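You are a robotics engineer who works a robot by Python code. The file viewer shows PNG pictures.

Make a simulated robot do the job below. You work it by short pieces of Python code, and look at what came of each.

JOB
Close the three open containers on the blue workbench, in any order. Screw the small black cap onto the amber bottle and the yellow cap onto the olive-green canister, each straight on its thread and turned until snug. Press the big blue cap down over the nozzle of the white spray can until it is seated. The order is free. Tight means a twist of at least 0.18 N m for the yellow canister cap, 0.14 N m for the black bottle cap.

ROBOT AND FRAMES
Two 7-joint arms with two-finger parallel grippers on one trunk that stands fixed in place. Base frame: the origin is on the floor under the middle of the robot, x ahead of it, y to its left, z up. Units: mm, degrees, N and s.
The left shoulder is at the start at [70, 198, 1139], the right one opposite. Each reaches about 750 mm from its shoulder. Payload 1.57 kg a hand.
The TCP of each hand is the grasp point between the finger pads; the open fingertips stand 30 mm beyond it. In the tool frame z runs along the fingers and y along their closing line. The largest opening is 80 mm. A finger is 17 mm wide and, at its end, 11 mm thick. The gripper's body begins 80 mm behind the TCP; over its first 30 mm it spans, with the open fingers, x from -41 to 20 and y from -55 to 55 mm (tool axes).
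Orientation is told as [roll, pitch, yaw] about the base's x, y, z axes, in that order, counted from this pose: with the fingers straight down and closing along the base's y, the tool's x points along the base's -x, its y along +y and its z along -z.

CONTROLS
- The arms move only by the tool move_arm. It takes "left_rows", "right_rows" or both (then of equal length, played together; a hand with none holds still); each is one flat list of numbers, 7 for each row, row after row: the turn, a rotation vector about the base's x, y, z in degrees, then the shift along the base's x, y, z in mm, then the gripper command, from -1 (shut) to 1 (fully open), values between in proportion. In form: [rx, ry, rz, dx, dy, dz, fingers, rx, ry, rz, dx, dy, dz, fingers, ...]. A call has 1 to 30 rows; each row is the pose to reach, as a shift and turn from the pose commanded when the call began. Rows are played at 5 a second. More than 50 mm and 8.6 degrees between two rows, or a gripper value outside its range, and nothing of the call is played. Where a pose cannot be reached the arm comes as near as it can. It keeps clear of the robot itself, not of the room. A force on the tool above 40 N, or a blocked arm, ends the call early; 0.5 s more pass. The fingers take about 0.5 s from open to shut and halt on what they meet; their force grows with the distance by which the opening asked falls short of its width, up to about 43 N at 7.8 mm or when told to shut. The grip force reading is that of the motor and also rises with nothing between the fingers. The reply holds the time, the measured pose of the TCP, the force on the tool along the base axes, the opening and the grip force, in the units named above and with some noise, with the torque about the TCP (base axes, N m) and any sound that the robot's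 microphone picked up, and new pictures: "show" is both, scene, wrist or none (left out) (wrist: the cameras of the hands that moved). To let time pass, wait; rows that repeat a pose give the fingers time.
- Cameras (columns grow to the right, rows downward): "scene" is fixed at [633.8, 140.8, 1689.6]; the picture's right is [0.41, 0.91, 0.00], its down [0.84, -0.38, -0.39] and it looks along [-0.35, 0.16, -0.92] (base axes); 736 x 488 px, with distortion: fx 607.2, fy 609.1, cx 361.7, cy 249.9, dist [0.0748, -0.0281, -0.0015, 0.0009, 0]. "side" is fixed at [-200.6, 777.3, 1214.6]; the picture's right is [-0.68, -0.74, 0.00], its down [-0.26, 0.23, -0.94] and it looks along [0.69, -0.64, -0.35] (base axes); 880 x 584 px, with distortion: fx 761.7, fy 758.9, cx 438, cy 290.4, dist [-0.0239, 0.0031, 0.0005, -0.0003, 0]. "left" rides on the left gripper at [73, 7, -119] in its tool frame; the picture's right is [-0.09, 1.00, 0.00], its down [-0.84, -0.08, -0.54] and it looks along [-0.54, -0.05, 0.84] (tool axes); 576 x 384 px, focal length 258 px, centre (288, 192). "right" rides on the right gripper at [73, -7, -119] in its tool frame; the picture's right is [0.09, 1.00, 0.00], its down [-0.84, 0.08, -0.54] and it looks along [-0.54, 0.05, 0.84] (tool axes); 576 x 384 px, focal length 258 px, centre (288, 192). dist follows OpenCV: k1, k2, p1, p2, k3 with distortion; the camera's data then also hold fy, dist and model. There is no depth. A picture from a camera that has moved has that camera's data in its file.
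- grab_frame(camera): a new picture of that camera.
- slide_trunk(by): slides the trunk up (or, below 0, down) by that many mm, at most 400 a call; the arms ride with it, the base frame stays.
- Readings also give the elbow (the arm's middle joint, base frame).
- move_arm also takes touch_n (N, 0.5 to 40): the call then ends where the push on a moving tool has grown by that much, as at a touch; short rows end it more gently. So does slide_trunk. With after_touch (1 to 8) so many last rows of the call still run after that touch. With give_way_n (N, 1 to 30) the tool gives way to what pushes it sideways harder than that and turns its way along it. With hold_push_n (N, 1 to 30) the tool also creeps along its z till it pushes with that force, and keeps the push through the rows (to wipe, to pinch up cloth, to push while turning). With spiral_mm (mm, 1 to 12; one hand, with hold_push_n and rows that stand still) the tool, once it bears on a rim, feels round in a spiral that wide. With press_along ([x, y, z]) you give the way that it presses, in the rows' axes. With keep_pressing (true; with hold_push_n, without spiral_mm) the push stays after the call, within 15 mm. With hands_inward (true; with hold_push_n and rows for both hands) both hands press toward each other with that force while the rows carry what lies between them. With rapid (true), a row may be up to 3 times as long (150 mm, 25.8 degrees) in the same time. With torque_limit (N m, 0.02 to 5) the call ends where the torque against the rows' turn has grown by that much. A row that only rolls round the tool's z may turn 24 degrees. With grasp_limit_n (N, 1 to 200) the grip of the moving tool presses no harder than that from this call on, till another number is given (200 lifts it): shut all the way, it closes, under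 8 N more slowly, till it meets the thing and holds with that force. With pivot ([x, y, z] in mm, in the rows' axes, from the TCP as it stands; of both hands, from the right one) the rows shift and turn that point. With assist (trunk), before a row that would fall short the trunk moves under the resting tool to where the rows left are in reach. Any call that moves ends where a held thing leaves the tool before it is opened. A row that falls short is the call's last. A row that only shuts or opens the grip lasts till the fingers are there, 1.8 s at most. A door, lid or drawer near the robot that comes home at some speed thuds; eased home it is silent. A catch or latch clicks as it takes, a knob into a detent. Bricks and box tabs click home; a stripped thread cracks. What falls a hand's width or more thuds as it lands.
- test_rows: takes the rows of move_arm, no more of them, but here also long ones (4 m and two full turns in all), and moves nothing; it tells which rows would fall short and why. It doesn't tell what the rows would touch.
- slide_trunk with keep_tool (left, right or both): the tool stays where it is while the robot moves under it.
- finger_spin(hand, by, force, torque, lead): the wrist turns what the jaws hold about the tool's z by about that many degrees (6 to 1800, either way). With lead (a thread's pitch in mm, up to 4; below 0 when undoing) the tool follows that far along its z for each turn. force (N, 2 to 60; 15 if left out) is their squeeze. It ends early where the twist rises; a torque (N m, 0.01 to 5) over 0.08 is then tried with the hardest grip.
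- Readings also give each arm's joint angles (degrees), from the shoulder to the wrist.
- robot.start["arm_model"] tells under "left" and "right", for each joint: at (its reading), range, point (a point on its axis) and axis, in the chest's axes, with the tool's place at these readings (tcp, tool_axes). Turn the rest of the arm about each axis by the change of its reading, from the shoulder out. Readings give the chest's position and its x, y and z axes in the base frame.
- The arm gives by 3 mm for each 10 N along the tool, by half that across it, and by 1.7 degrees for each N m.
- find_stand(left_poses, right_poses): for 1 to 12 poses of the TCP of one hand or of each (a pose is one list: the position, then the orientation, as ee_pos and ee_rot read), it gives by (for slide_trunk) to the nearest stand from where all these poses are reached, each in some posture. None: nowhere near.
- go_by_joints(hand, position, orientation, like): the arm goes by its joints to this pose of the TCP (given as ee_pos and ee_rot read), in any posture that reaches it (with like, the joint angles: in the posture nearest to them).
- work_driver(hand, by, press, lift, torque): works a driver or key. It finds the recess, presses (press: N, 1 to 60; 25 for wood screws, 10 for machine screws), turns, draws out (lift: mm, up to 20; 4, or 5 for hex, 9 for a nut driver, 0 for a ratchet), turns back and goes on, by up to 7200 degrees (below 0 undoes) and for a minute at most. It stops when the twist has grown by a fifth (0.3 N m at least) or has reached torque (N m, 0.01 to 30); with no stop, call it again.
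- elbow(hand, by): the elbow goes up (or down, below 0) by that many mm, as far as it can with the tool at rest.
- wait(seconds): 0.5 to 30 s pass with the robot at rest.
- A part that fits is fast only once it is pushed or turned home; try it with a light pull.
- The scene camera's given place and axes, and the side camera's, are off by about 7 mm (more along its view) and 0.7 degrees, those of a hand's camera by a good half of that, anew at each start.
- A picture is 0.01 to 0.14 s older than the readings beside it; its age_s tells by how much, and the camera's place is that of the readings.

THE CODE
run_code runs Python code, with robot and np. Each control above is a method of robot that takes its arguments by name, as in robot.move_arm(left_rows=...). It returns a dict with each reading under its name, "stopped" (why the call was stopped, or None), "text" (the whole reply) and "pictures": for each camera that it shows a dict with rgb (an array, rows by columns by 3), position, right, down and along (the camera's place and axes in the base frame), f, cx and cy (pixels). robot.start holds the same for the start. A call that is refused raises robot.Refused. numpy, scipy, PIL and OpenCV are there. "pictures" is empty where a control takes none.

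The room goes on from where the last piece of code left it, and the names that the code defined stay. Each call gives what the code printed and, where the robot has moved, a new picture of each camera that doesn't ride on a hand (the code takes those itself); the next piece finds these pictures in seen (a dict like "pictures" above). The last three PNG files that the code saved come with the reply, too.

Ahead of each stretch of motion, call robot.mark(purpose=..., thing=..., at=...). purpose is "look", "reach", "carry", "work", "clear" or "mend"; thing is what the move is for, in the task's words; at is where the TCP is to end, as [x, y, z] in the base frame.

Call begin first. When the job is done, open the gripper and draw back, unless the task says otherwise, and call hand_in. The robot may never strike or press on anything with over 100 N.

Request:
begin()

```text
The code runs in /workdir/runs/start0.
clock: 0.0
left_ee_pos: [372.6, 406.8, 1127.8]
left_ee_rot: [-0.1, 0.1, 0.0]
left_ft_force: [0.2, 0.0, -0.1]
left_moment: [-0.01, -0.03, 0.03]
left_gripper_width: 79.8
left_gripper_force: 0.0
left_joint angles: [4.2, 112.7, 20.0, 103.5, 118.9, -106.4, 21.0]
left_elbow: [88.3, 424.6, 1246.8]
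right_ee_pos: [390.6, 7.9, 1132.6]
right_ee_rot: [0.0, 0.0, 0.0]
right_ft_force: [-0.1, 0.0, 0.6]
right_moment: [-0.01, 0.01, 0.0]
right_gripper_width: 79.9
right_gripper_force: 0.1
right_joint angles: [106.6, 14.9, -71.9, 74.7, -79.3, 115.2, -115.3]
right_elbow: [307.0, -237.2, 1215.4]
trunk travel left (down, up): [-712.0, 228.0]
chest position: [3.5, 0.3, 1138.6]
chest axes: [[1.0, 0.0, -0.0023], [0.0, 1.0, -0.0013], [0.0023, 0.0013, 1.0]]
at 0 s; pictures: scene, side
```

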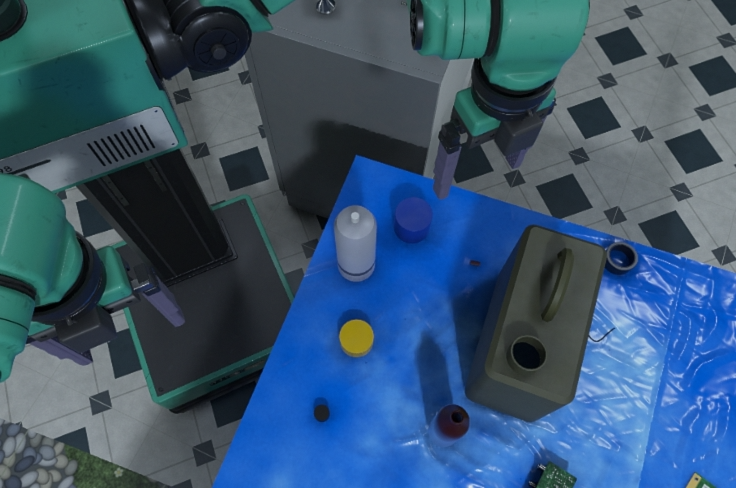

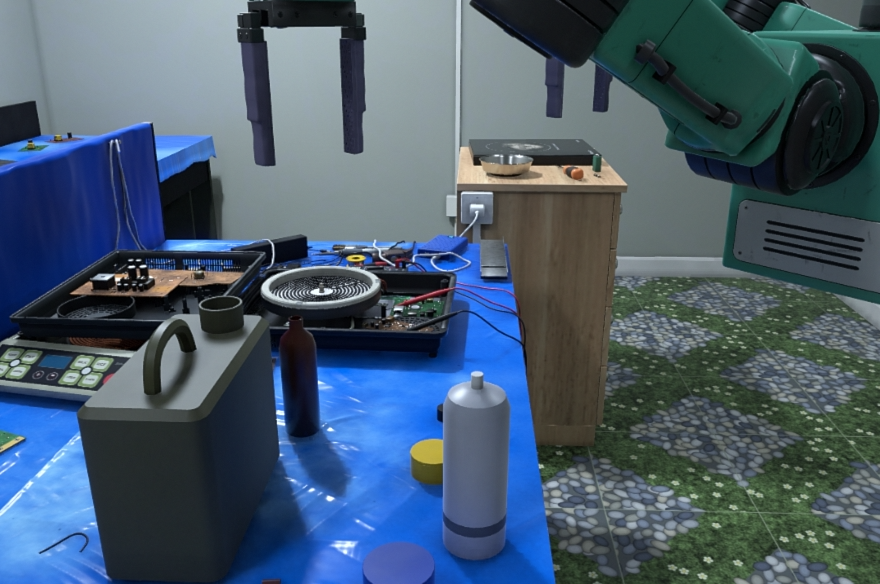

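```python
import cv2, json
from PIL import Image
print(robot.start.keys())
for k,v in robot.start.items():
    if k not in('pictures','text'): print(k, v)
P0=robot.start['pictures']
for k,v in P0.items():
    print(k,{a:(b if a!='rgb' else b.shape) for a,b in v.items()})
fr={}
for c in ['scene','side','left','right']:
    r=robot.grab_frame(camera=c)
    print(r.keys(), r['text'][:400])
    fr[c]=r['pictures'][c]
    print({a:(b if a!='rgb' else b.shape) for a,b in fr[c].items()})
    Image.fromarray(fr[c]['rgb']).save(f'{c}0.png')
```

```text
dict_keys(['stopped', 'text', 'clock', 'left_ee_pos', 'left_ee_rot', 'left_ft_force', 'left_moment', 'left_gripper_width', 'left_gripper_force', 'left_joint angles', 'left_elbow', 'right_ee_pos', 'right_ee_rot', 'right_ft_force', 'right_moment', 'right_gripper_width', 'right_gripper_force', 'right_joint angles', 'right_elbow', 'trunk travel left (down, up)', 'chest position', 'chest axes', 'pictures', 'arm_model'])
stopped None
clock 0.0
left_ee_pos [372.6, 406.8, 1127.8]
left_ee_rot [-0.1, 0.1, 0.0]
left_ft_force [0.2, 0.0, -0.1]
left_moment [-0.01, -0.03, 0.03]
left_gripper_width 79.8
left_gripper_force 0.0
left_joint angles [4.2, 112.7, 20.0, 103.5, 118.9, -106.4, 21.0]
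left_elbow [88.3, 424.6, 1246.8]
right_ee_pos [390.6, 7.9, 1132.6]
right_ee_rot [0.0, 0.0, 0.0]
right_ft_force [-0.1, 0.0, 0.6]
right_moment [-0.01, 0.01, 0.0]
right_gripper_width 79.9
right_gripper_force 0.1
right_joint angles [106.6, 14.9, -71.9, 74.7, -79.3, 115.2, -115.3]
right_elbow [307.0, -237.2, 1215.4]
trunk travel left (down, up) [-712.0, 228.0]
chest position [3.5, 0.3, 1138.6]
chest axes [[1.0, 0.0, -0.0023], [0.0, 1.0, -0.0013], [0.0023, 0.0013, 1.0]]
arm_model {'left': {'at': [4.24, 112.74, 20.02, 103.5, 118.93, -106.41, 21.01], 'range': [[-66.0, 170.0], [-23.0, 147.0], [-147.0, 147.0], [2.0, 144.0], [-164.0, 164.0], [-115.0, 115.0], [-172.0, 172.0]], 'point': [[67.4, 132.1, 0.6], [67.4, 196.9, 0.7], [65.2, 266.0, 29.7], [85.4, 423.5, 108.0], [172.1, 416.1, 147.0], [366.2, 403.0, 202.5], [366.4, 403.1, 147.5]], 'axis': [[0.0, -1.0, -0.0013], [0.9971, -0.0001, 0.0762], [0.0295, -0.9218, -0.3866], [0.4073, 0.3642, -0.8375], [-0.8945, 0.3443, -0.2853], [-0.3585, -0.9335, -0.0027], [-0.0037, -0.0015, 1.0]], 'slides': [False, False, False, False, False, False, False], 'tcp': [366.9, 403.3, -7.5], 'tool_axes': [[-1.0, 0.0, -0.0037], [0.0, 1.0, 0.0015], [0.0037, 0.0015, -1.0]]}, 'right': {'at': [106.56, 14.94, -71.93, 74.67, -79.33, 115.2, -115.33], 'range': [[-66.0, 170.0], [-23.0, 147.0], [-147.0, 147.0], [2.0, 144.0], [-164.0, 164.0], [-115.0, 115.0], [-172.0, 172.0]], 'point': [[67.4, -135.0, 0.3], [67.4, -199.8, 0.2], [136.7, -219.2, 21.0], [302.7, -238.8, 79.7], [361.5, -177.9, 123.5], [384.3, 5.1, 206.5], [384.5, 5.2, 151.5]], 'axis': [[0.0, -1.0, -0.0013], [0.2872, 0.0012, -0.9579], [0.9255, -0.2581, 0.2771], [-0.3496, -0.3008, 0.8873], [0.3851, 0.8172, 0.4288], [-0.9041, 0.4274, -0.0026], [0.0038, 0.0019, -1.0]], 'slides': [False, False, False, False, False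, False, False], 'tcp': [385.1, 5.5, -3.5], 'tool_axes': [[-1.0, -0.0005, -0.0038], [-0.0005, 1.0, 0.0019], [0.0038, 0.0019, -1.0]]}}
scene {'position': array([ 633.8,  140.8, 1689.6]), 'right': array([0.414 , 0.9103, 0.    ]), 'down': array([ 0.8382, -0.3813, -0.3899]), 'along': array([-0.3549,  0.1614, -0.9209]), 'f': 607.2, 'cx': 361.7, 'cy': 249.9, 'fy': 609.1, 'dist': array([ 0.0748, -0.0281, -0.0015,  0.0009,  0.    ]), 'model': 'radial', 'age_s': 0.124, 'rgb': (488, 736, 3)}
right {'position': array([ 315.8,    2.4, 1251.9]), 'right': array([-9.340e-02,  9.956e-01,  5.000e-04]), 'down': array([0.8376, 0.0783, 0.5407]), 'along': array([ 0.5383,  0.0509, -0.8413]), 'f': 258.3, 'cx': 288.0, 'cy': 192.0, 'age_s': 0.14, 'rgb': (384, 576, 3)}
left {'position': array([ 298.7,  413.3, 1246.5]), 'right': array([ 0.0931,  0.9956, -0.001 ]), 'down': array([ 0.8363, -0.0777,  0.5427]), 'along': array([ 0.5404, -0.0513, -0.8399]), 'f': 258.3, 'cx': 288.0, 'cy': 192.0, 'age_s': 0.131, 'rgb': (384, 576, 3)}
side {'position': array([-200.6,  777.3, 1214.6]), 'right': array([-0.6776, -0.7354,  0.    ]), 'down': array([-0.255,  0.235, -0.938]), 'along': array([ 0.6898, -0.6355, -0.3468]), 'f': 761.7, 'cx': 438.0, 'cy': 290.4, 'fy': 758.9, 'dist': array([-0.0239,  0.0031,  0.0005, -0.0003,  0.    ]), 'model': 'radial', 'age_s': 0.12, 'rgb': (584, 880, 3)}
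dict_keys(['stopped', 'text', 'taken', 'pictures']) taken
{'position': array([ 633.8,  140.8, 1689.6]), 'right': array([0.414 , 0.9103, 0.    ]), 'down': array([ 0.8382, -0.3813, -0.3899]), 'along': array([-0.3549,  0.1614, -0.9209]), 'f': 607.2, 'cx': 361.7, 'cy': 249.9, 'fy': 609.1, 'dist': array([ 0.0748, -0.0281, -0.0015,  0.0009,  0.    ]), 'model': 'radial', 'age_s': 0.124, 'rgb': (488, 736, 3)}
dict_keys(['stopped', 'text', 'taken', 'pictures']) taken
{'position': array([-200.6,  777.3, 1214.6]), 'right': array([-0.6776, -0.7354,  0.    ]), 'down': array([-0.255,  0.235, -0.938]), 'along': array([ 0.6898, -0.6355, -0.3468]), 'f': 761.7, 'cx': 438.0, 'cy': 290.4, 'fy': 758.9, 'dist': array([-0.0239,  0.0031,  0.0005, -0.0003,  0.    ]), 'model': 'radial', 'age_s': 0.12, 'rgb': (584, 880, 3)}
dict_keys(['stopped', 'text', 'taken', 'pictures']) taken
{'position': array([ 298.7,  413.3, 1246.5]), 'right': array([ 0.0931,  0.9956, -0.001 ]), 'down': array([ 0.8363, -0.0777,  0.5427]), 'along': array([ 0.5404, -0.0513, -0.8399]), 'f': 258.3, 'cx': 288.0, 'cy': 192.0, 'age_s': 0.131, 'rgb': (384, 576, 3)}
dict_keys(['stopped', 'text', 'taken', 'pictures']) taken
{'position': array([ 315.8,    2.4, 1251.9]), 'right': array([-9.340e-02,  9.956e-01,  5.000e-04]), 'down': array([0.8376, 0.0783, 0.5407]), 'along': array([ 0.5383,  0.0509, -0.8413]), 'f': 258.3, 'cx': 288.0, 'cy': 192.0, 'age_s': 0.14, 'rgb': (384, 576, 3)}
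at 0 s; pictures: side0.png, left0.png, right0.png
```

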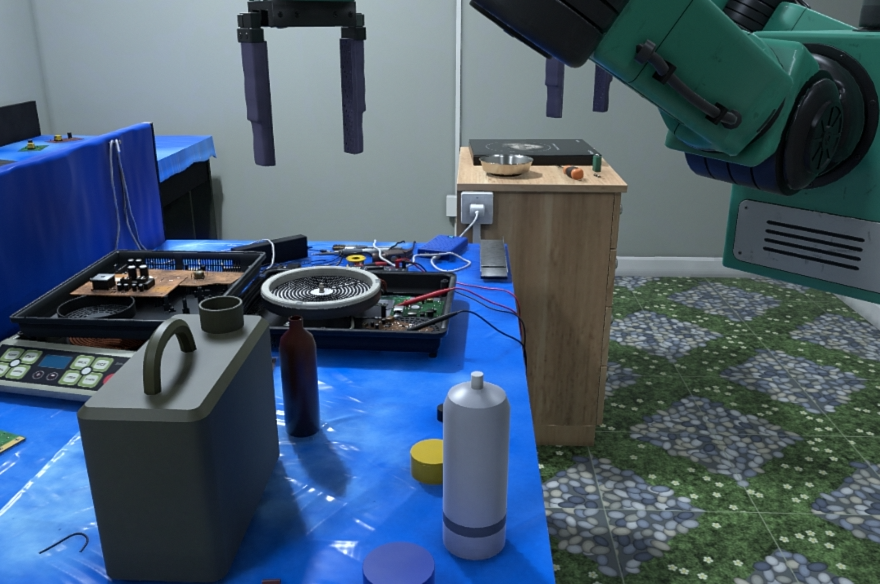

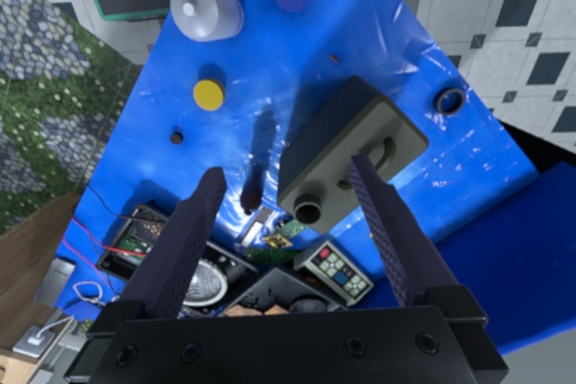

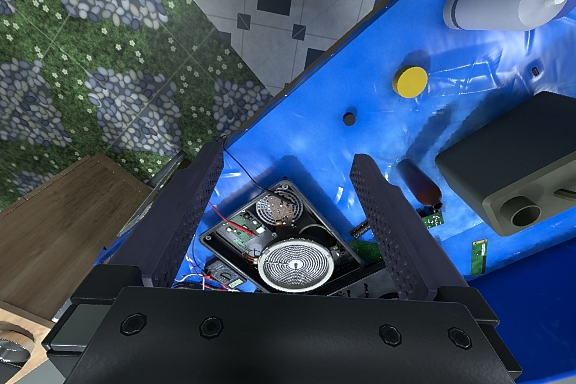

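```python
def avg_frame(c,n=6):
    ims=[]
    for i in range(n):
        p=robot.grab_frame(camera=c)['pictures'][c]; ims.append(p['rgb'].astype(float))
    p=dict(p); p['rgb']=np.mean(ims,0).round().astype(np.uint8); return p
def axes(p):
    R=np.array([p['right'],p['down'],p['along']],float)
    U,S,Vt=np.linalg.svd(R); return U@Vt
def K(p): return np.array([[p['f'],0,p['cx']],[0,p.get('fy',p['f']),p['cy']],[0,0,1.]])
def dist(p): return np.array(p.get('dist',np.zeros(5)),float)
def proj(p,X):
    X=np.atleast_2d(np.array(X,float)); Xc=(X-p['position'])@axes(p).T
    uv,_=cv2.projectPoints(Xc,np.zeros(3),np.zeros(3),K(p),dist(p)); return uv.reshape(-1,2)
def ray(p,uv):
    n=cv2.undistortPoints(np.array(uv,float).reshape(1,1,2),K(p),dist(p)).ravel()
    d=np.array([n[0],n[1],1])@axes(p); return np.array(p['position'],float),d/np.linalg.norm(d)
def onz(p,uv,z):
    o,d=ray(p,uv); return o+d*(z-o[2])/d[2]
def tri(obs):
    A=np.zeros((3,3));b=np.zeros(3);rs=[]
    for p,uv in obs:
        o,d=ray(p,uv);M=np.eye(3)-np.outer(d,d);A+=M;b+=M@o;rs.append((o,M))
    X=np.linalg.solve(A,b); return X,[round(float(np.linalg.norm(M@(X-o))),1) for o,M in rs]
def crop(p,x0,y0,x1,y1,s,name=None,step=10,gamma=1.0,pts=None,curves=None):
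    im=p['rgb'][y0:y1,x0:x1]
    im=(255*(im/255.)**gamma).astype(np.uint8)
    im=cv2.resize(im,None,fx=s,fy=s,interpolation=cv2.INTER_CUBIC).copy()
    f=lambda u,v:(int(round((u-x0+.5)*s-.5)),int(round((v-y0+.5)*s-.5)))
    for u in range((x0//step+1)*step,x1,step):
        a=f(u,y0)[0]; cv2.line(im,(a,0),(a,6),(255,255,255),1)
        if u%(2*step)==0: cv2.putText(im,str(u),(a-12,18),cv2.FONT_HERSHEY_SIMPLEX,.4,(255,255,255),1)
    for v in range((y0//step+1)*step,y1,step):
        a=f(x0,v)[1]; cv2.line(im,(0,a),(6,a),(255,255,255),1)
        if v%(2*step)==0: cv2.putText(im,str(v),(8,a+4),cv2.FONT_HERSHEY_SIMPLEX,.4,(255,255,255),1)
    if pts is not None:
        for u,v in pts: cv2.circle(im,f(u,v),1,(255,0,0),-1)
    if name: Image.fromarray(im).save(name)
    return im
F0={c:avg_frame(c) for c in ['scene','side','left','right']}
crop(F0['scene'],290,170,630,450,3,'a.png',gamma=.7)
crop(F0['side'],170,270,540,584,3,'b.png',gamma=.7)
```

```text
at 0 s; pictures: a.png, b.png
```

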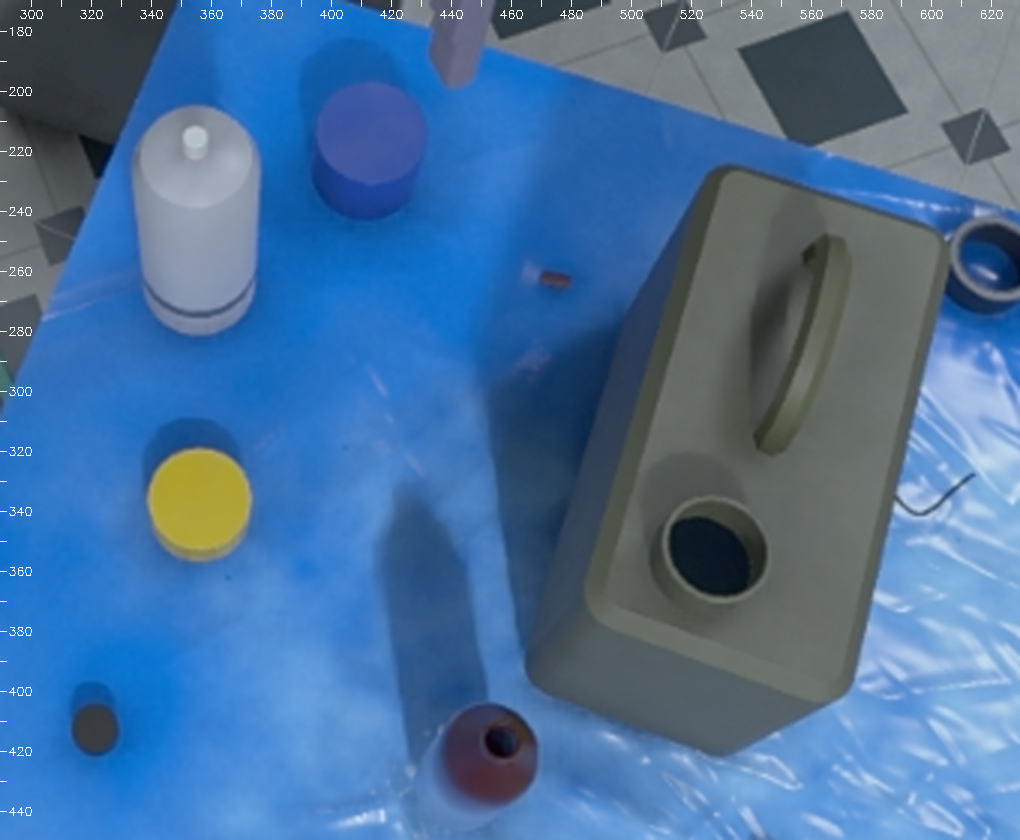

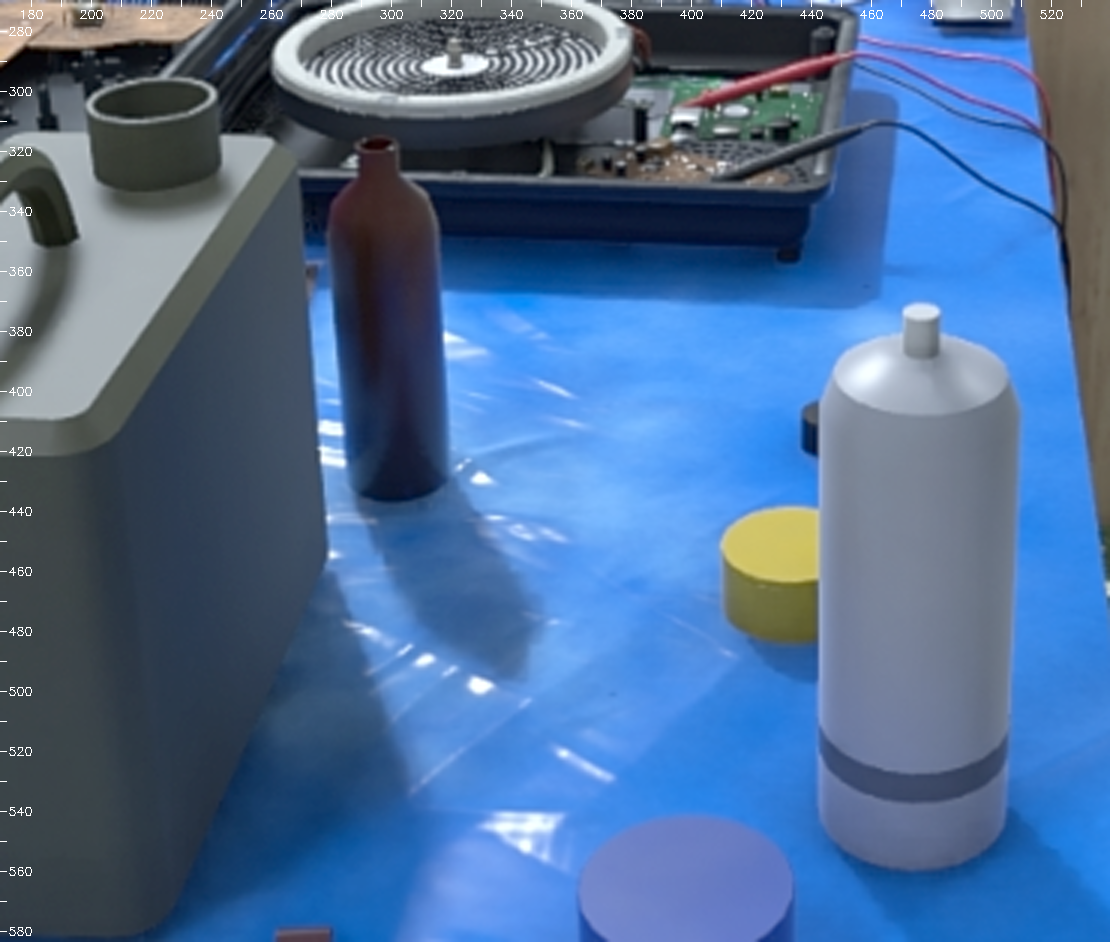

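```python
crop(F0['left'],150,0,400,240,4,'a.png',gamma=.6)
crop(F0['right'],330,0,576,240,4,'b.png',gamma=.6)
```

```text
at 0 s; pictures: a.png, b.png
```

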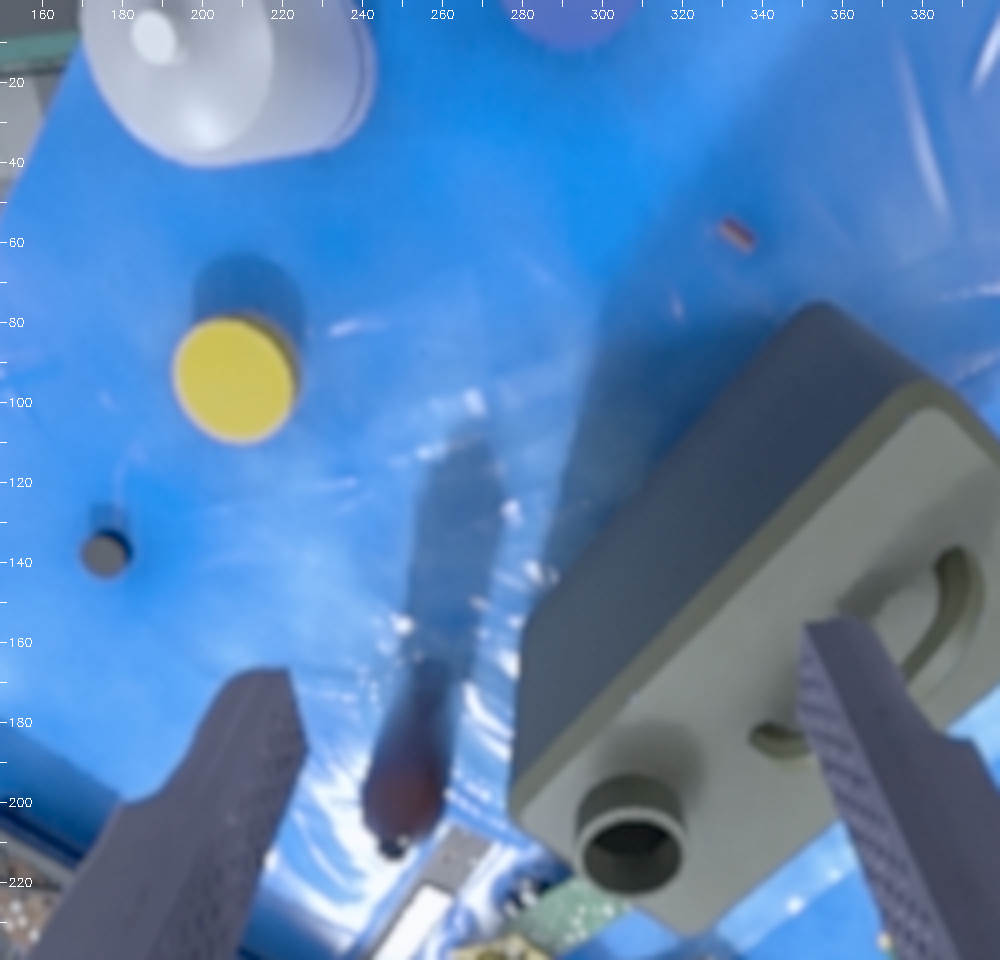

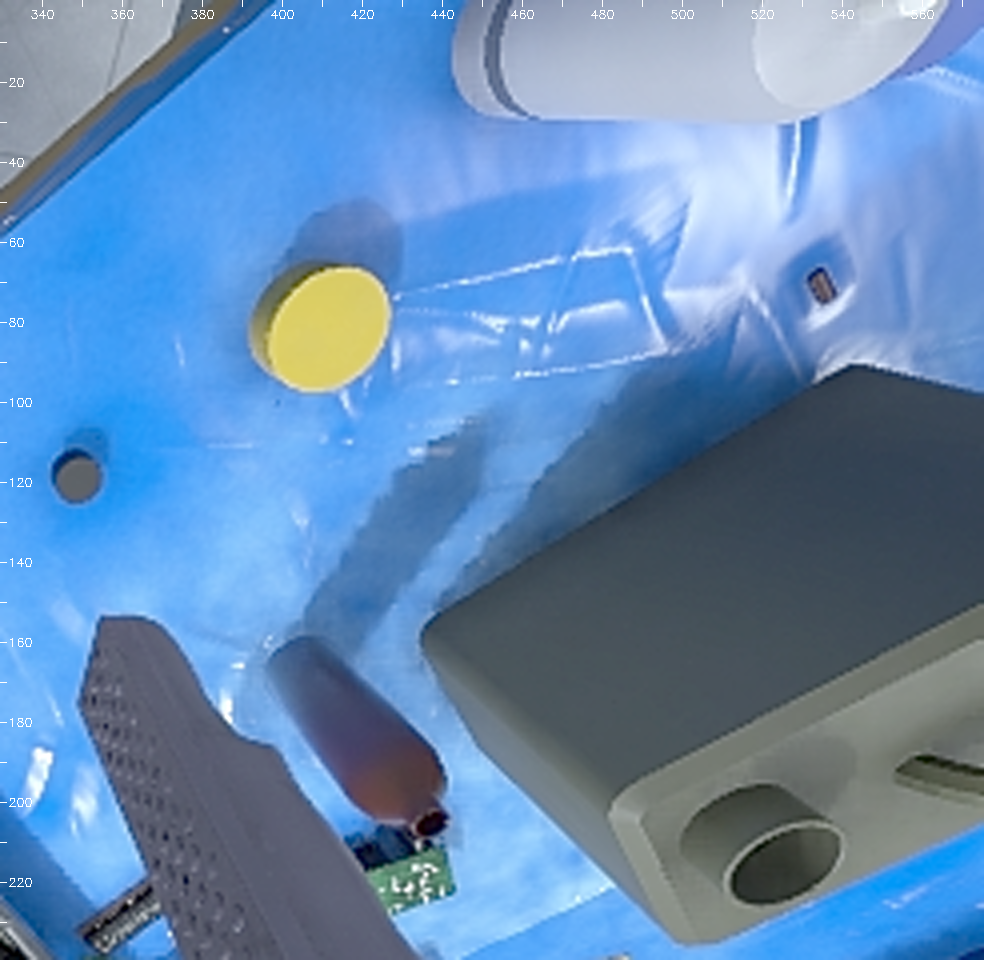

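```python
from scipy.spatial.transform import Rotation as Rot
from scipy.optimize import least_squares
np.set_printoptions(precision=2,suppress=True,linewidth=160)
obs={
'ycap':dict(scene=(356.3,335.7),left=(208.1,94.6),right=(411.6,81.9),side=(434.7,451.3)),
'cneck':dict(scene=(528.3,352.7),side=(220.3,303.3),left=(307.4,212.6),right=(525.6,215.1)),
'bneck':dict(scene=(457.3,416.3),side=(295.3,318),left=(248.4,211.1),right=(437.1,205.1)),
'noz':dict(scene=(354.7,215.3),side=(476.7,373.7),left=(188.1,8.9)),
'kcap':dict(scene=(321.3,412),left=(175.6,138.4),right=(349.4,119.6)),
'bcap':dict(scene=(413.3,214),side=(398.3,565.7)),
'chip':dict(scene=(474.7,262.7),left=(334.1,57.9),right=(534.9,71.1),side=(271,581.7)),
}
X0={}
for k,o in obs.items():
    X0[k],r=tri([(F0[c],uv) for c,uv in o.items()]); print(k,X0[k],r)
def adj(p,d):
    q=dict(p);R=Rot.from_rotvec(np.radians(d[3:])).as_matrix();A=axes(p)@R.T
    q['position']=p['position']+d[:3];q['right'],q['down'],q['along']=A;return q
cams=['scene','side','left','right'];ks=list(obs)
def res(x):
    r=[]
    C={c:adj(F0[c],x[6*i:6*i+6]) for i,c in enumerate(cams)}
    for j,k in enumerate(ks):
        for c,uv in obs[k].items(): r+=list((proj(C[c],x[24+3*j:27+3*j])[0]-uv)/.5)
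    for i,c in enumerate(cams):
        s=1 if i<2 else .55
        r+=list(x[6*i:6*i+3]/(4.5*s))+list(x[6*i+3:6*i+6]/(.45*s))
    return np.array(r)
s=least_squares(res,np.r_[np.zeros(24),np.concatenate([X0[k] for k in ks])])
print(s.x[:24].reshape(4,6),s.cost)
C0={c:adj(F0[c],s.x[6*i:6*i+6]) for i,c in enumerate(cams)}
cov=np.linalg.inv(s.jac.T@s.jac)
for j,k in enumerate(ks): print(k,s.x[24+3*j:27+3*j],np.sqrt(np.diag(cov))[24+3*j:27+3*j])
crop(F0['side'],220,0,400,180,5,'a.png',gamma=.6)
crop(F0['scene'],0,220,220,400,4,'b.png',gamma=.6)
crop(F0['scene'],400,70,580,220,5,'c.png',gamma=.6)
```

```text
ycap [390.59 244.26 714.35] [4.6, 8.0, 8.5, 5.0]
cneck [550.39 419.37 908.59] [5.6, 3.5, 7.0, 7.8]
bneck [580.66 308.45 850.7 ] [4.5, 5.0, 7.6, 6.7]
noz [268.68 296.6  879.21] [2.0, 2.3, 4.1]
kcap [478.34 145.72 704.29] [5.1, 6.0, 8.0]
bcap [241.2  419.18 733.7 ] [0.5, 0.5]
chip [351.8  493.29 689.92] [5.5, 8.2, 8.0, 2.6]
[[-1.2   2.23  3.08  0.24  0.06 -0.19]
 [ 2.11 -3.62  0.08  0.11 -0.25  0.4 ]
 [-4.09  1.64 -0.73 -0.08  0.27 -0.11]
 [ 3.81 -1.22 -0.23  0.05 -0.14 -0.3 ]] 9.657654017088216
ycap [390.63 247.23 717.95] [2.31 2.24 3.77]
cneck [551.59 421.79 909.33] [2.41 2.19 2.84]
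bneck [581.18 310.59 851.81] [2.57 2.17 3.21]
noz [266.54 302.56 885.89] [1.99 2.   2.88]
kcap [476.96 147.64 704.13] [2.56 2.37 4.32]
bcap [241.35 425.28 742.33] [2.29 2.32 3.53]
chip [352.56 495.49 693.53] [2.37 2.49 3.74]
at 0 s; pictures: a.png, b.png, c.png
```

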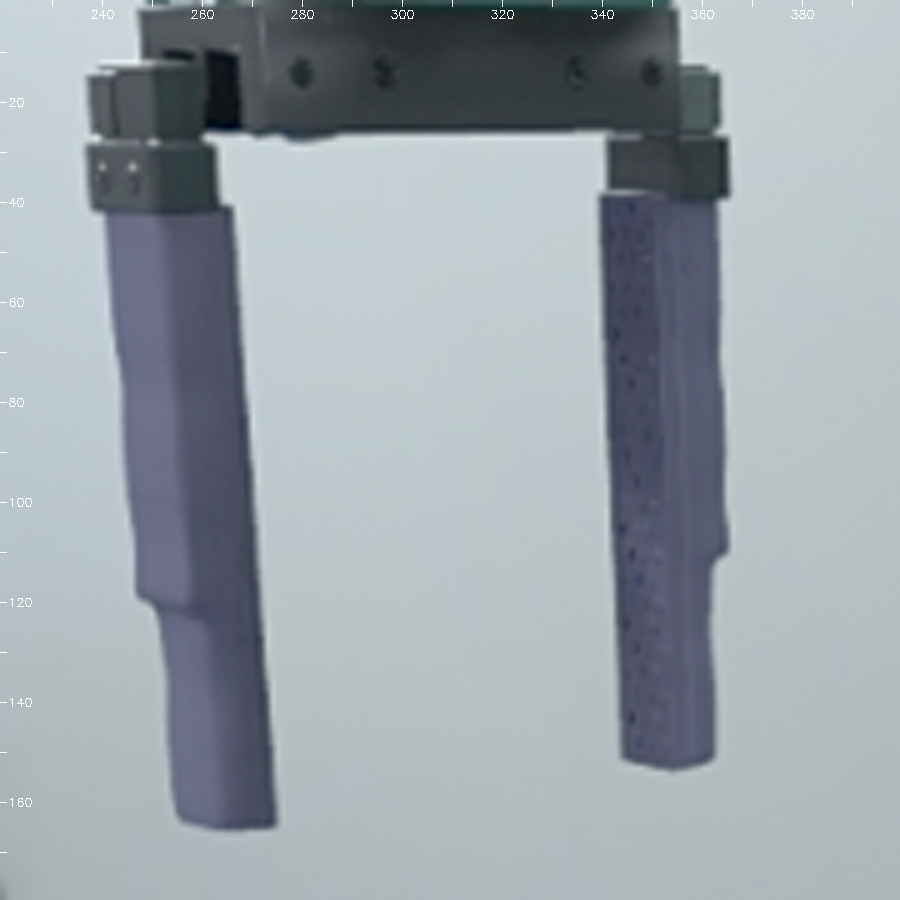

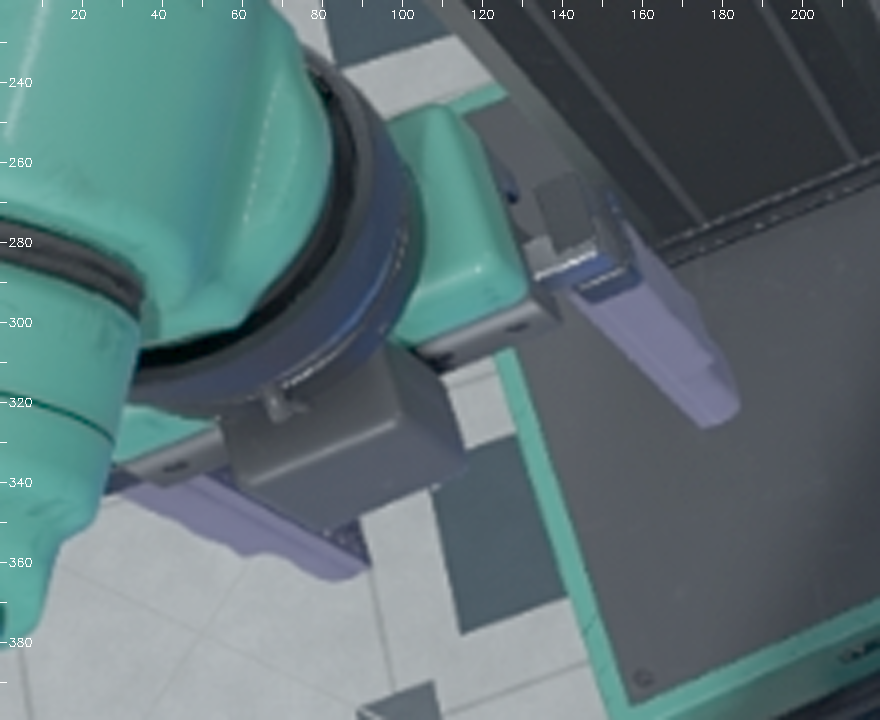

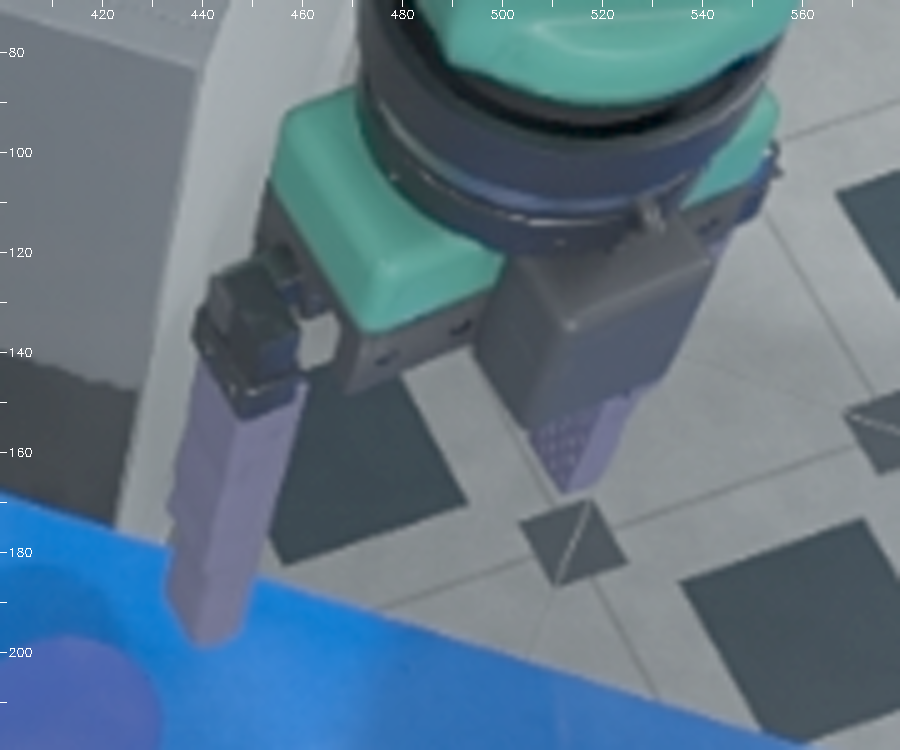

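```python
from scipy.ndimage import map_coordinates, gaussian_filter
def circ(c,r,n=72,a0=0,a1=360):
    a=np.radians(np.linspace(a0,a1,n,endpoint=False)); return np.c_[c[0]+r*np.cos(a),c[1]+r*np.sin(a),np.full(n,c[2])]
def edges(p,c,r,w=2.0,n=72,gamma=.7):
    im=(p['rgb']/255.)**gamma
    uv=proj(p,circ(c,r,n)); t=np.roll(uv,-1,0)-np.roll(uv,1,0); nn=np.c_[t[:,1],-t[:,0]]; nn/=np.linalg.norm(nn,axis=1)[:,None]
    nn*=np.sign(np.sum(nn*(uv-uv.mean(0)),1))[:,None]
    s=np.arange(-w,w+.01,.1); out=[];st=[]
    def samp(off):
        q=uv[:,None,:]+nn[:,None,:]*(s+off)[None,:,None]
        return np.stack([map_coordinates(im[...,k],[q[...,1],q[...,0]],order=3,mode='nearest') for k in range(3)],-1)
    g=np.linalg.norm(samp(.5)-samp(-.5),axis=-1); i=g.argmax(1)
    e=uv+nn*s[i][:,None]; H,W=im.shape[:2]
    ok=(i>0)&(i<len(s)-1)&(e[:,0]>1)&(e[:,0]<W-2)&(e[:,1]>1)&(e[:,1]<H-2)
    return e,nn,ok,g.max(1)
def fitcirc(p,c,r,ws=(2.5,1.5,1.2),mask=None,fixr=False):
    x=np.array([c[0],c[1],r],float)
    for w in ws:
        e,nn,ok,g=edges(p,(x[0],x[1],c[2]),x[2],w)
        if mask is not None: ok&=mask(e)
        f=lambda y:np.r_[np.sum((proj(p,circ((y[0],y[1],c[2]),y[2]))-e)*nn,1)[ok],(y[2]-r)*(30 if fixr else .01)]
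        s=least_squares(f,x,loss='soft_l1' if fixr else 'cauchy',f_scale=.3); x=s.x
    return np.array([x[0],x[1],c[2]]),x[2],e[ok],float(np.median(abs(s.fun)))
X1={k:s.x[24+3*j:27+3*j] for j,k in enumerate(ks)}
Rr=dict(ycap=27.5,cneck=23.5,bneck=9,noz=5.5,kcap=12,bcap=32)
tiles=[]
obs2={}
for k in Rr:
    row=[];obs2[k]={}
    for c in cams:
        if c not in obs[k]: row.append(np.zeros((200,200,3),np.uint8));continue
        p=C0[c];c0=onz(p,obs[k][c],X1[k][2])
        m=(lambda e:e[:,0]<441) if (k,c)==('ycap','side') else None
        cc,r,e,q=fitcirc(p,c0,Rr[k],ws=(1.5,1.,.8),mask=m)
        uv=proj(p,cc)[0];obs2[k][c]=uv;print(k,c,cc,round(r,2),uv,obs[k][c],round(q,2))
        h=int(max(10,np.ptp(e,axis=0).max()*.65));x0=max(0,int(uv[0])-h);y0=min(max(0,int(uv[1])-h),p['rgb'].shape[0]-2*h)
        row.append(cv2.resize(crop(p,x0,y0,x0+2*h,y0+2*h,max(2,200//(2*h)),gamma=.6,pts=proj(p,circ(cc,r,24)),step=1000),(200,200)))
    tiles.append(np.vstack(row))
Image.fromarray(np.hstack(tiles)).save('a.png')
```

```text
ycap scene [391.23 247.22 717.95] 28.52 [356.09 335.69] (356.3, 335.7) 0.1
ycap side [392.76 247.01 717.95] 28.12 [433.26 450.55] (434.7, 451.3) 0.02
ycap left [392.41 246.14 717.95] 29.04 [207.71  95.45] (208.1, 94.6) 0.1
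ycap right [391.31 248.41 717.95] 28.47 [411.83  82.53] (411.6, 81.9) 0.1
cneck scene [552.07 420.55 909.33] 22.28 [527.87 353.07] (528.3, 352.7) 0.17
cneck side [553.74 421.34 909.33] 23.92 [220.07 302.73] (220.3, 303.3) 0.18
cneck left [551.28 421.43 909.33] 22.37 [307.5  212.54] (307.4, 212.6) 0.18
cneck right [551.77 422.75 909.33] 22.1 [525.7  215.46] (525.6, 215.1) 0.1
bneck scene [580.84 310.66 851.81] 7.85 [457.15 416.23] (457.3, 416.3) 0.1
bneck side [580.21 310.97 851.81] 8.85 [295.31 318.25] (295.3, 318) 0.22
bneck left [581.55 310.24 851.81] 7.66 [248.09 211.23] (248.4, 211.1) 0.15
bneck right [582.57 312.11 851.81] 7.29 [437.81 205.52] (437.1, 205.1) 0.13
noz scene [266.09 302.65 885.89] 6.03 [354.6  215.26] (354.7, 215.3) 0.09
noz side [266.98 302.35 885.89] 5.96 [476.59 373.37] (476.7, 373.7) 0.09
noz left [266.68 302.21 885.89] 6.13 [188.     8.93] (188.1, 8.9) 0.1
kcap scene [478.   147.22 704.13] 12.88 [321.29 412.76] (321.3, 412) 0.21
kcap left [477.79 146.72 704.13] 12.15 [175.32 138.79] (175.6, 138.4) 0.15
kcap right [477.38 147.4  704.13] 12.45 [349.3  119.78] (349.4, 119.6) 0.09
bcap scene [240.61 425.89 742.33] 32.76 [413.53 213.54] (413.3, 214) 0.1
bcap side [242.89 424.29 742.33] 32.57 [398.11 564.35] (398.3, 565.7) 0.1
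at 0 s; pictures: a.png
```

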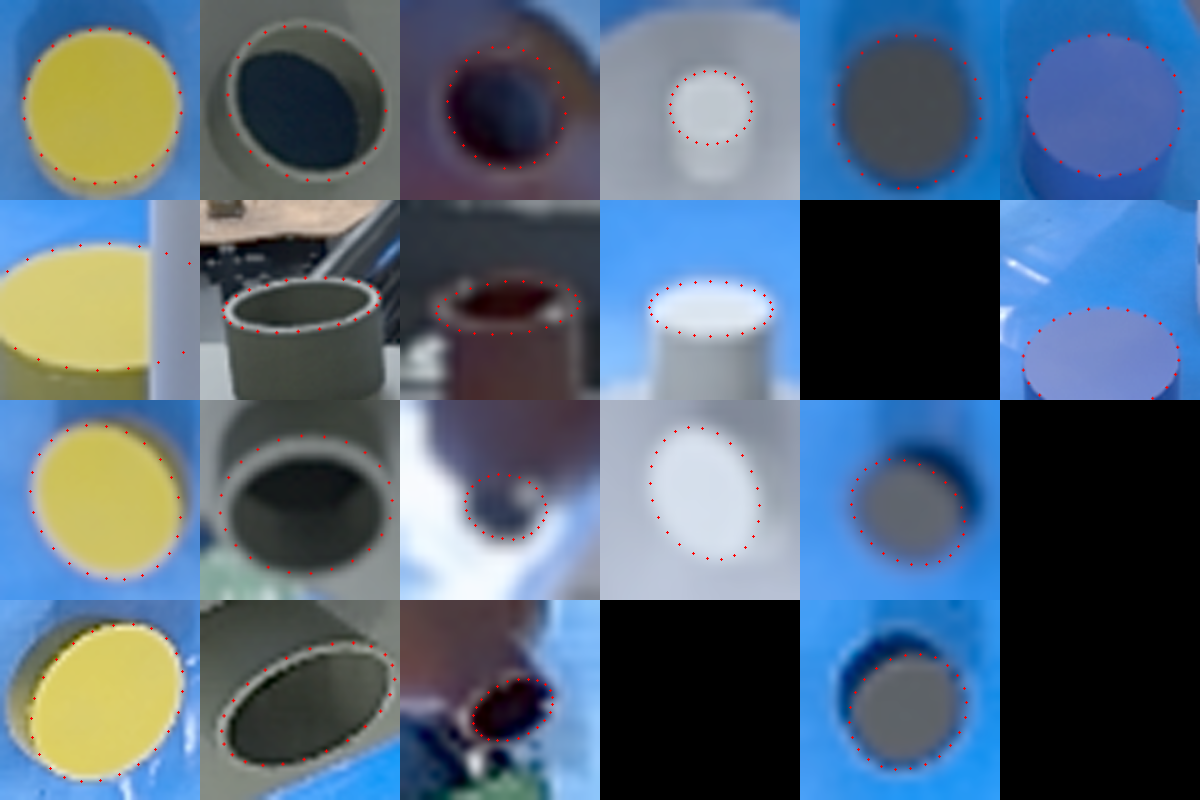

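```python
def zat(p,uv,xy,rad=0):
    # height of a pixel lying on the near surface of a vertical cylinder
    o,d=ray(p,uv);h=np.linalg.norm(d[:2]);t=((np.array(xy)-o[:2])@d[:2]/h-rad)/h;return o[2]+t*d[2]
S=C0['side']
f=lambda X,Y:(170+(X+.5)/3-.5,270+(Y+.5)/3-.5)
print('can bottom',zat(S,f(912,869),X1['noz'][:2],30),'shoulder ring',zat(S,f(921,415),X1['noz'][:2],26),'nozzle base',zat(S,f(921,358),X1['noz'][:2],6),'body top',zat(S,f(821,410),X1['noz'][:2],0))
def wid(p,a,b,xy):
    r=[]
    for uv in (a,b):
        o,d=ray(p,uv);n=np.array([d[1],-d[0]]);n/=np.linalg.norm(n);r.append((np.array(xy)-o[:2])@n)
    return np.array(r)
print('can w',wid(S,f(819,450),f(1018,450),X1['noz'][:2]),wid(S,f(819,790),f(1006,790),X1['noz'][:2]),'ring',wid(S,f(833,375),f(1009,375),X1['noz'][:2]))
print('ycap bottom',zat(S,f(795,643),X1['ycap'][:2],28),'top',zat(S,f(795,583),X1['ycap'][:2],28))
print('bottle bottom',zat(S,f(397,501),X1['bneck'][:2],22),'neck base',zat(S,f(357,175),X1['bneck'][:2],0),'shoulder',zat(S,f(329,225),X1['bneck'][:2],0),'w',wid(S,f(329,240),f(440,240),X1['bneck'][:2]),wid(S,f(357,160),f(399,160),X1['bneck'][:2]))
print('canister neck base',zat(S,f(157,191),X1['cneck'][:2],23),wid(S,f(90,140),f(220,130),X1['cneck'][:2]))
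for uv in [(484,374),(571,406),(609,248),(529,222)]: print(onz(C0['scene'],uv,875))
print('handle',tri([(C0['scene'],(564,280)),(S,(170,324))]))
for uv in [(357,155),(213,487),(735,271)]: print('table',onz(C0['scene'],uv,690))
AM=robot.start['arm_model']
def Rtool(rpy): return Rot.from_euler('xyz',rpy,degrees=True).as_matrix()@np.diag([-1,1,-1.])
def rpy_of(R): return Rot.from_matrix(R@np.diag([-1,1,-1.])).as_euler('xyz',degrees=True)
CH=np.array(robot.start['chest axes']).T
def fk(h,q,cz=1138.6,allp=False):
    m=AM[h];R=np.eye(3);t=np.zeros(3);pts=[]
    for i in range(7):
        p=np.array(m['point'][i]);a=np.array(m['axis'][i]);a=a/np.linalg.norm(a)
        pts.append(R@p+t)
        Ri=Rot.from_rotvec(a*np.radians(q[i]-m['at'][i])).as_matrix()
        t=t+R@(p-Ri@p);R=R@Ri
    c=np.array([3.5,.3,cz]);P=CH@(R@np.array(m['tcp'])+t)+c;Rt=CH@R@np.array(m['tool_axes']).T
    return (P,Rt,np.array(pts)@CH.T+c) if allp else (P,Rt)
def ik(h,P,R,q0,cz=1138.6):
    lo,hi=np.array(AM[h]['range']).T
    def f(q):
        p,r=fk(h,q,cz);return np.r_[p-P,200*Rot.from_matrix(r@R.T).as_rotvec(),.004*(q-q0)]
    s=least_squares(f,np.clip(q0,lo+.1,hi-.1),bounds=(lo,hi));return s.x,np.linalg.norm(s.fun[:6])
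print(fk('left',AM['left']['at']))
qL=np.array(AM['left']['at'])
for cz in (1138.6,1060,1000,950,900):
    print('chest',cz)
    for n,P in dict(bcap=(241,425,735),canhi=(267,303,945),can=(267,303,885),ycap=(391,247,725),cnhi=(552,422,965),cn=(552,422,925),kcap=(477,147,722),bnhi=(581,311,905),bn=(581,311,872)).items():
        q,e=ik('left',np.array(P),Rtool([0,0,0]),qL,cz);print('  ',n,q.round(),round(e,1))
```

```text
can bottom 689.9201705743209 shoulder ring 862.6571544620701 nozzle base 872.3311607069807 body top 850.158763604956
can w [ 32.96 -32.35] [ 33.23 -32.07] ring [ 28.36 -28.66]
ycap bottom 690.8408573469763 top 718.4019591942778
bottle bottom 692.8166432461069 neck base 838.8617064809027 shoulder 817.1690332239616 w [ 22.75 -23.72] [ 8.5  -8.86]
canister neck base 882.516875305002 [ 23.89 -23.12]
[548.9  364.83 875.  ]
[631.48 447.29 875.  ]
[463.32 618.25 875.  ]
[379.31 535.62 875.  ]
handle (array([488.46, 507.24, 928.12]), [0.8, 0.8])
table [ 62.22 398.53 690.  ]
table [506.8  -44.71 690.  ]
table [550.36 895.11 690.  ]
(array([ 370.38,  403.59, 1129.73]), array([[-1.,  0.,  0.],
       [-0.,  1.,  0.],
       [-0.,  0., -1.]]))
chest 1138.6
   bcap [ -7. 111. -56. 125.  66. -27.  40.] 0.0
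   canhi [  7. 147. -17. 144. 136. -49.  20.] 25.6
   can [-10. 147. -18. 144. 126. -33.  26.] 26.6
   ycap [-66. 147.  11. 116.  81. -23.  74.] 2.7
   cnhi [-66. 142.  42.  48. 126. -81.  -1.] 0.0
   cn [-66. 147.  27.  49. 140. -71.  -5.] 2.3
   kcap [-66. 147.  24. 114.  83. -27.  75.] 69.6
   bnhi [-66. 147.  40.  67. 124. -65.  18.] 13.3
   bn [-66. 147.  35.  71. 125. -58.  20.] 21.6
chest 1060
   bcap [  5. 127. -57. 136.  87. -30.  26.] 0.0
   canhi [ 27. 147. -13. 144. 143. -67.  21.] 10.2
   can [ 12. 147. -16. 144. 138. -54.  20.] 23.5
   ycap [-57. 126.  24. 125.  85. -49.  61.] 0.0
   cnhi [-64. 147.  48.  35. 124. -94.  -5.] 0.0
   cn [-64. 144.  44.  44. 126. -86.  -2.] 0.0
   kcap [-66. 147.  37. 109.  98. -44.  64.] 23.5
   bnhi [-66. 147.  54.  58. 119. -83.  17.] 3.2
   bn [-66. 147.  48.  61. 121. -76.  17.] 5.8
chest 1000
   bcap [ 15. 136. -54. 140. 105. -38.  14.] 0.0
   canhi [ 43. 129.  -9. 141. 138. -90.  33.] 0.0
   can [ 27. 147. -13. 144. 143. -67.  21.] 10.2
   ycap [-43. 123.  23. 129.  95. -57.  57.] 0.0
   cnhi [ -66.  147.   75.   29.  100. -105.   -5.] 7.8
   cn [-66. 147.  60.  31. 114. -99.  -5.] 1.0
   kcap [-65. 147.  47. 105. 105. -58.  59.] 0.0
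   bnhi [-66. 147.  67.  53. 111. -94.  17.] 4.3
   bn [-66. 147.  60.  55. 116. -88.  17.] 2.8
chest 950
   bcap [ 26. 141. -51. 140. 115. -50.   7.] 0.0
   canhi [  41.  122.    2.  133.  141. -103.   37.] 0.0
   can [ 43. 130. -11. 142. 137. -88.  32.] 0.0
   ycap [-33. 122.  24. 131. 103. -63.  53.] 0.0
   cnhi [ -64.  147.   88.   30.   89. -111.   -4.] 20.5
   cn [ -66.  147.   79.   29.   97. -107.   -5.] 10.0
   kcap [-57. 147.  47. 106. 113. -62.  57.] 0.0
   bnhi [ -66.  147.   78.   50.  104. -102.   17.] 10.8
   bn [-66. 147.  71.  52. 109. -97.  17.] 5.9
chest 900
   bcap [ 35. 144. -47. 139. 122. -62.   4.] 0.0
   canhi [  31.  116.   20.  123.  143. -115.   42.] 0.0
   can [  42.  124.   -0.  134.  140. -101.   36.] 0.0
   ycap [-24. 123.  26. 130. 112. -70.  50.] 0.0
   cnhi [ -59.  147.   88.   31.   88. -113.   -3.] 36.4
   cn [ -63.  147.   88.   30.   89. -111.   -4.] 23.4
   kcap [-50. 147.  48. 105. 119. -68.  54.] 0.0
   bnhi [ -66.  147.   90.   49.   96. -109.   17.] 22.3
   bn [ -66.  147.   82.   50.  101. -104.   17.] 14.2
at 0 s; pictures: none, as the robot has not moved
```

```python
p0=np.array(robot.start['left_ee_pos'])
def tr(wps,h='left',p0=p0):
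    rows=[]
    for P,yaw in wps: rows+= [0,0,yaw,*(np.array(P)-p0),1]
    r=robot.test_rows(**{h+'_rows':[float(x) for x in rows]});print(r['text']);return r
r=tr([((241,425,850),0),((241,425,735),0),((241,425,945),0),((267,303,945),0),((267,303,885),0),((267,303,945),0),((391,247,900),0),((391,247,725),0),((391,247,965),0),((552,422,965),0),((552,422,925),0),((552,422,965),0),((477,147,900),0),((477,147,722),0),((477,147,905),0),((581,311,905),0),((581,311,872),0)])
print(r.keys())
for n,P in dict(bcap=(241,425,735),canhi=(267,303,945),can=(267,303,885),ycap=(391,247,725),cnhi=(552,422,965),cn=(552,422,925),kcap=(477,147,722),bnhi=(581,311,905),bn=(581,311,872)).items():
    print(n,robot.find_stand(left_poses=[[*P,0,0,0]])['text'])
for pitch in (-90,-80,-70,-60):
  for back in (0,15):
    R=Rtool([0,pitch,45]);P=np.array([581,311,785])-R[:,2]*back
    print(pitch,back,R[:,2],robot.find_stand(left_poses=[[581,311,872,0,0,0],[581,311,900,0,0,0]],right_poses=[[*map(float,P),0,pitch,45]])['text'])
```

```text
left hand would fall short: row 4, 5, 6, 7, 14, 15, 16, 17 (row 4: joint 2, 4 at its end (1 is at the shoulder); short by 98.0 mm and 0.0 degrees; another posture of the arm reaches the last pose; with assist the robot looks for a place from which the rows are in reach)
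dict_keys(['stopped', 'text', 'left hand would fall short', 'pictures'])
bcap by: 0.0
canhi by: 0.0
can by: 0.0
ycap by: 0.0
cnhi by: None
cn by: None
kcap by: -100.0
bnhi by: None
bn by: None
-90 0 [ 0.71  0.71 -0.  ] by: None
-90 15 [ 0.71  0.71 -0.  ] by: None
-80 0 [ 0.7   0.7  -0.17] by: None
-80 15 [ 0.7   0.7  -0.17] by: None
-70 0 [ 0.66  0.66 -0.34] by: None
-70 15 [ 0.66  0.66 -0.34] by: None
-60 0 [ 0.61  0.61 -0.5 ] by: None
-60 15 [ 0.61  0.61 -0.5 ] by: None
at 0 s; pictures: scene, side
```

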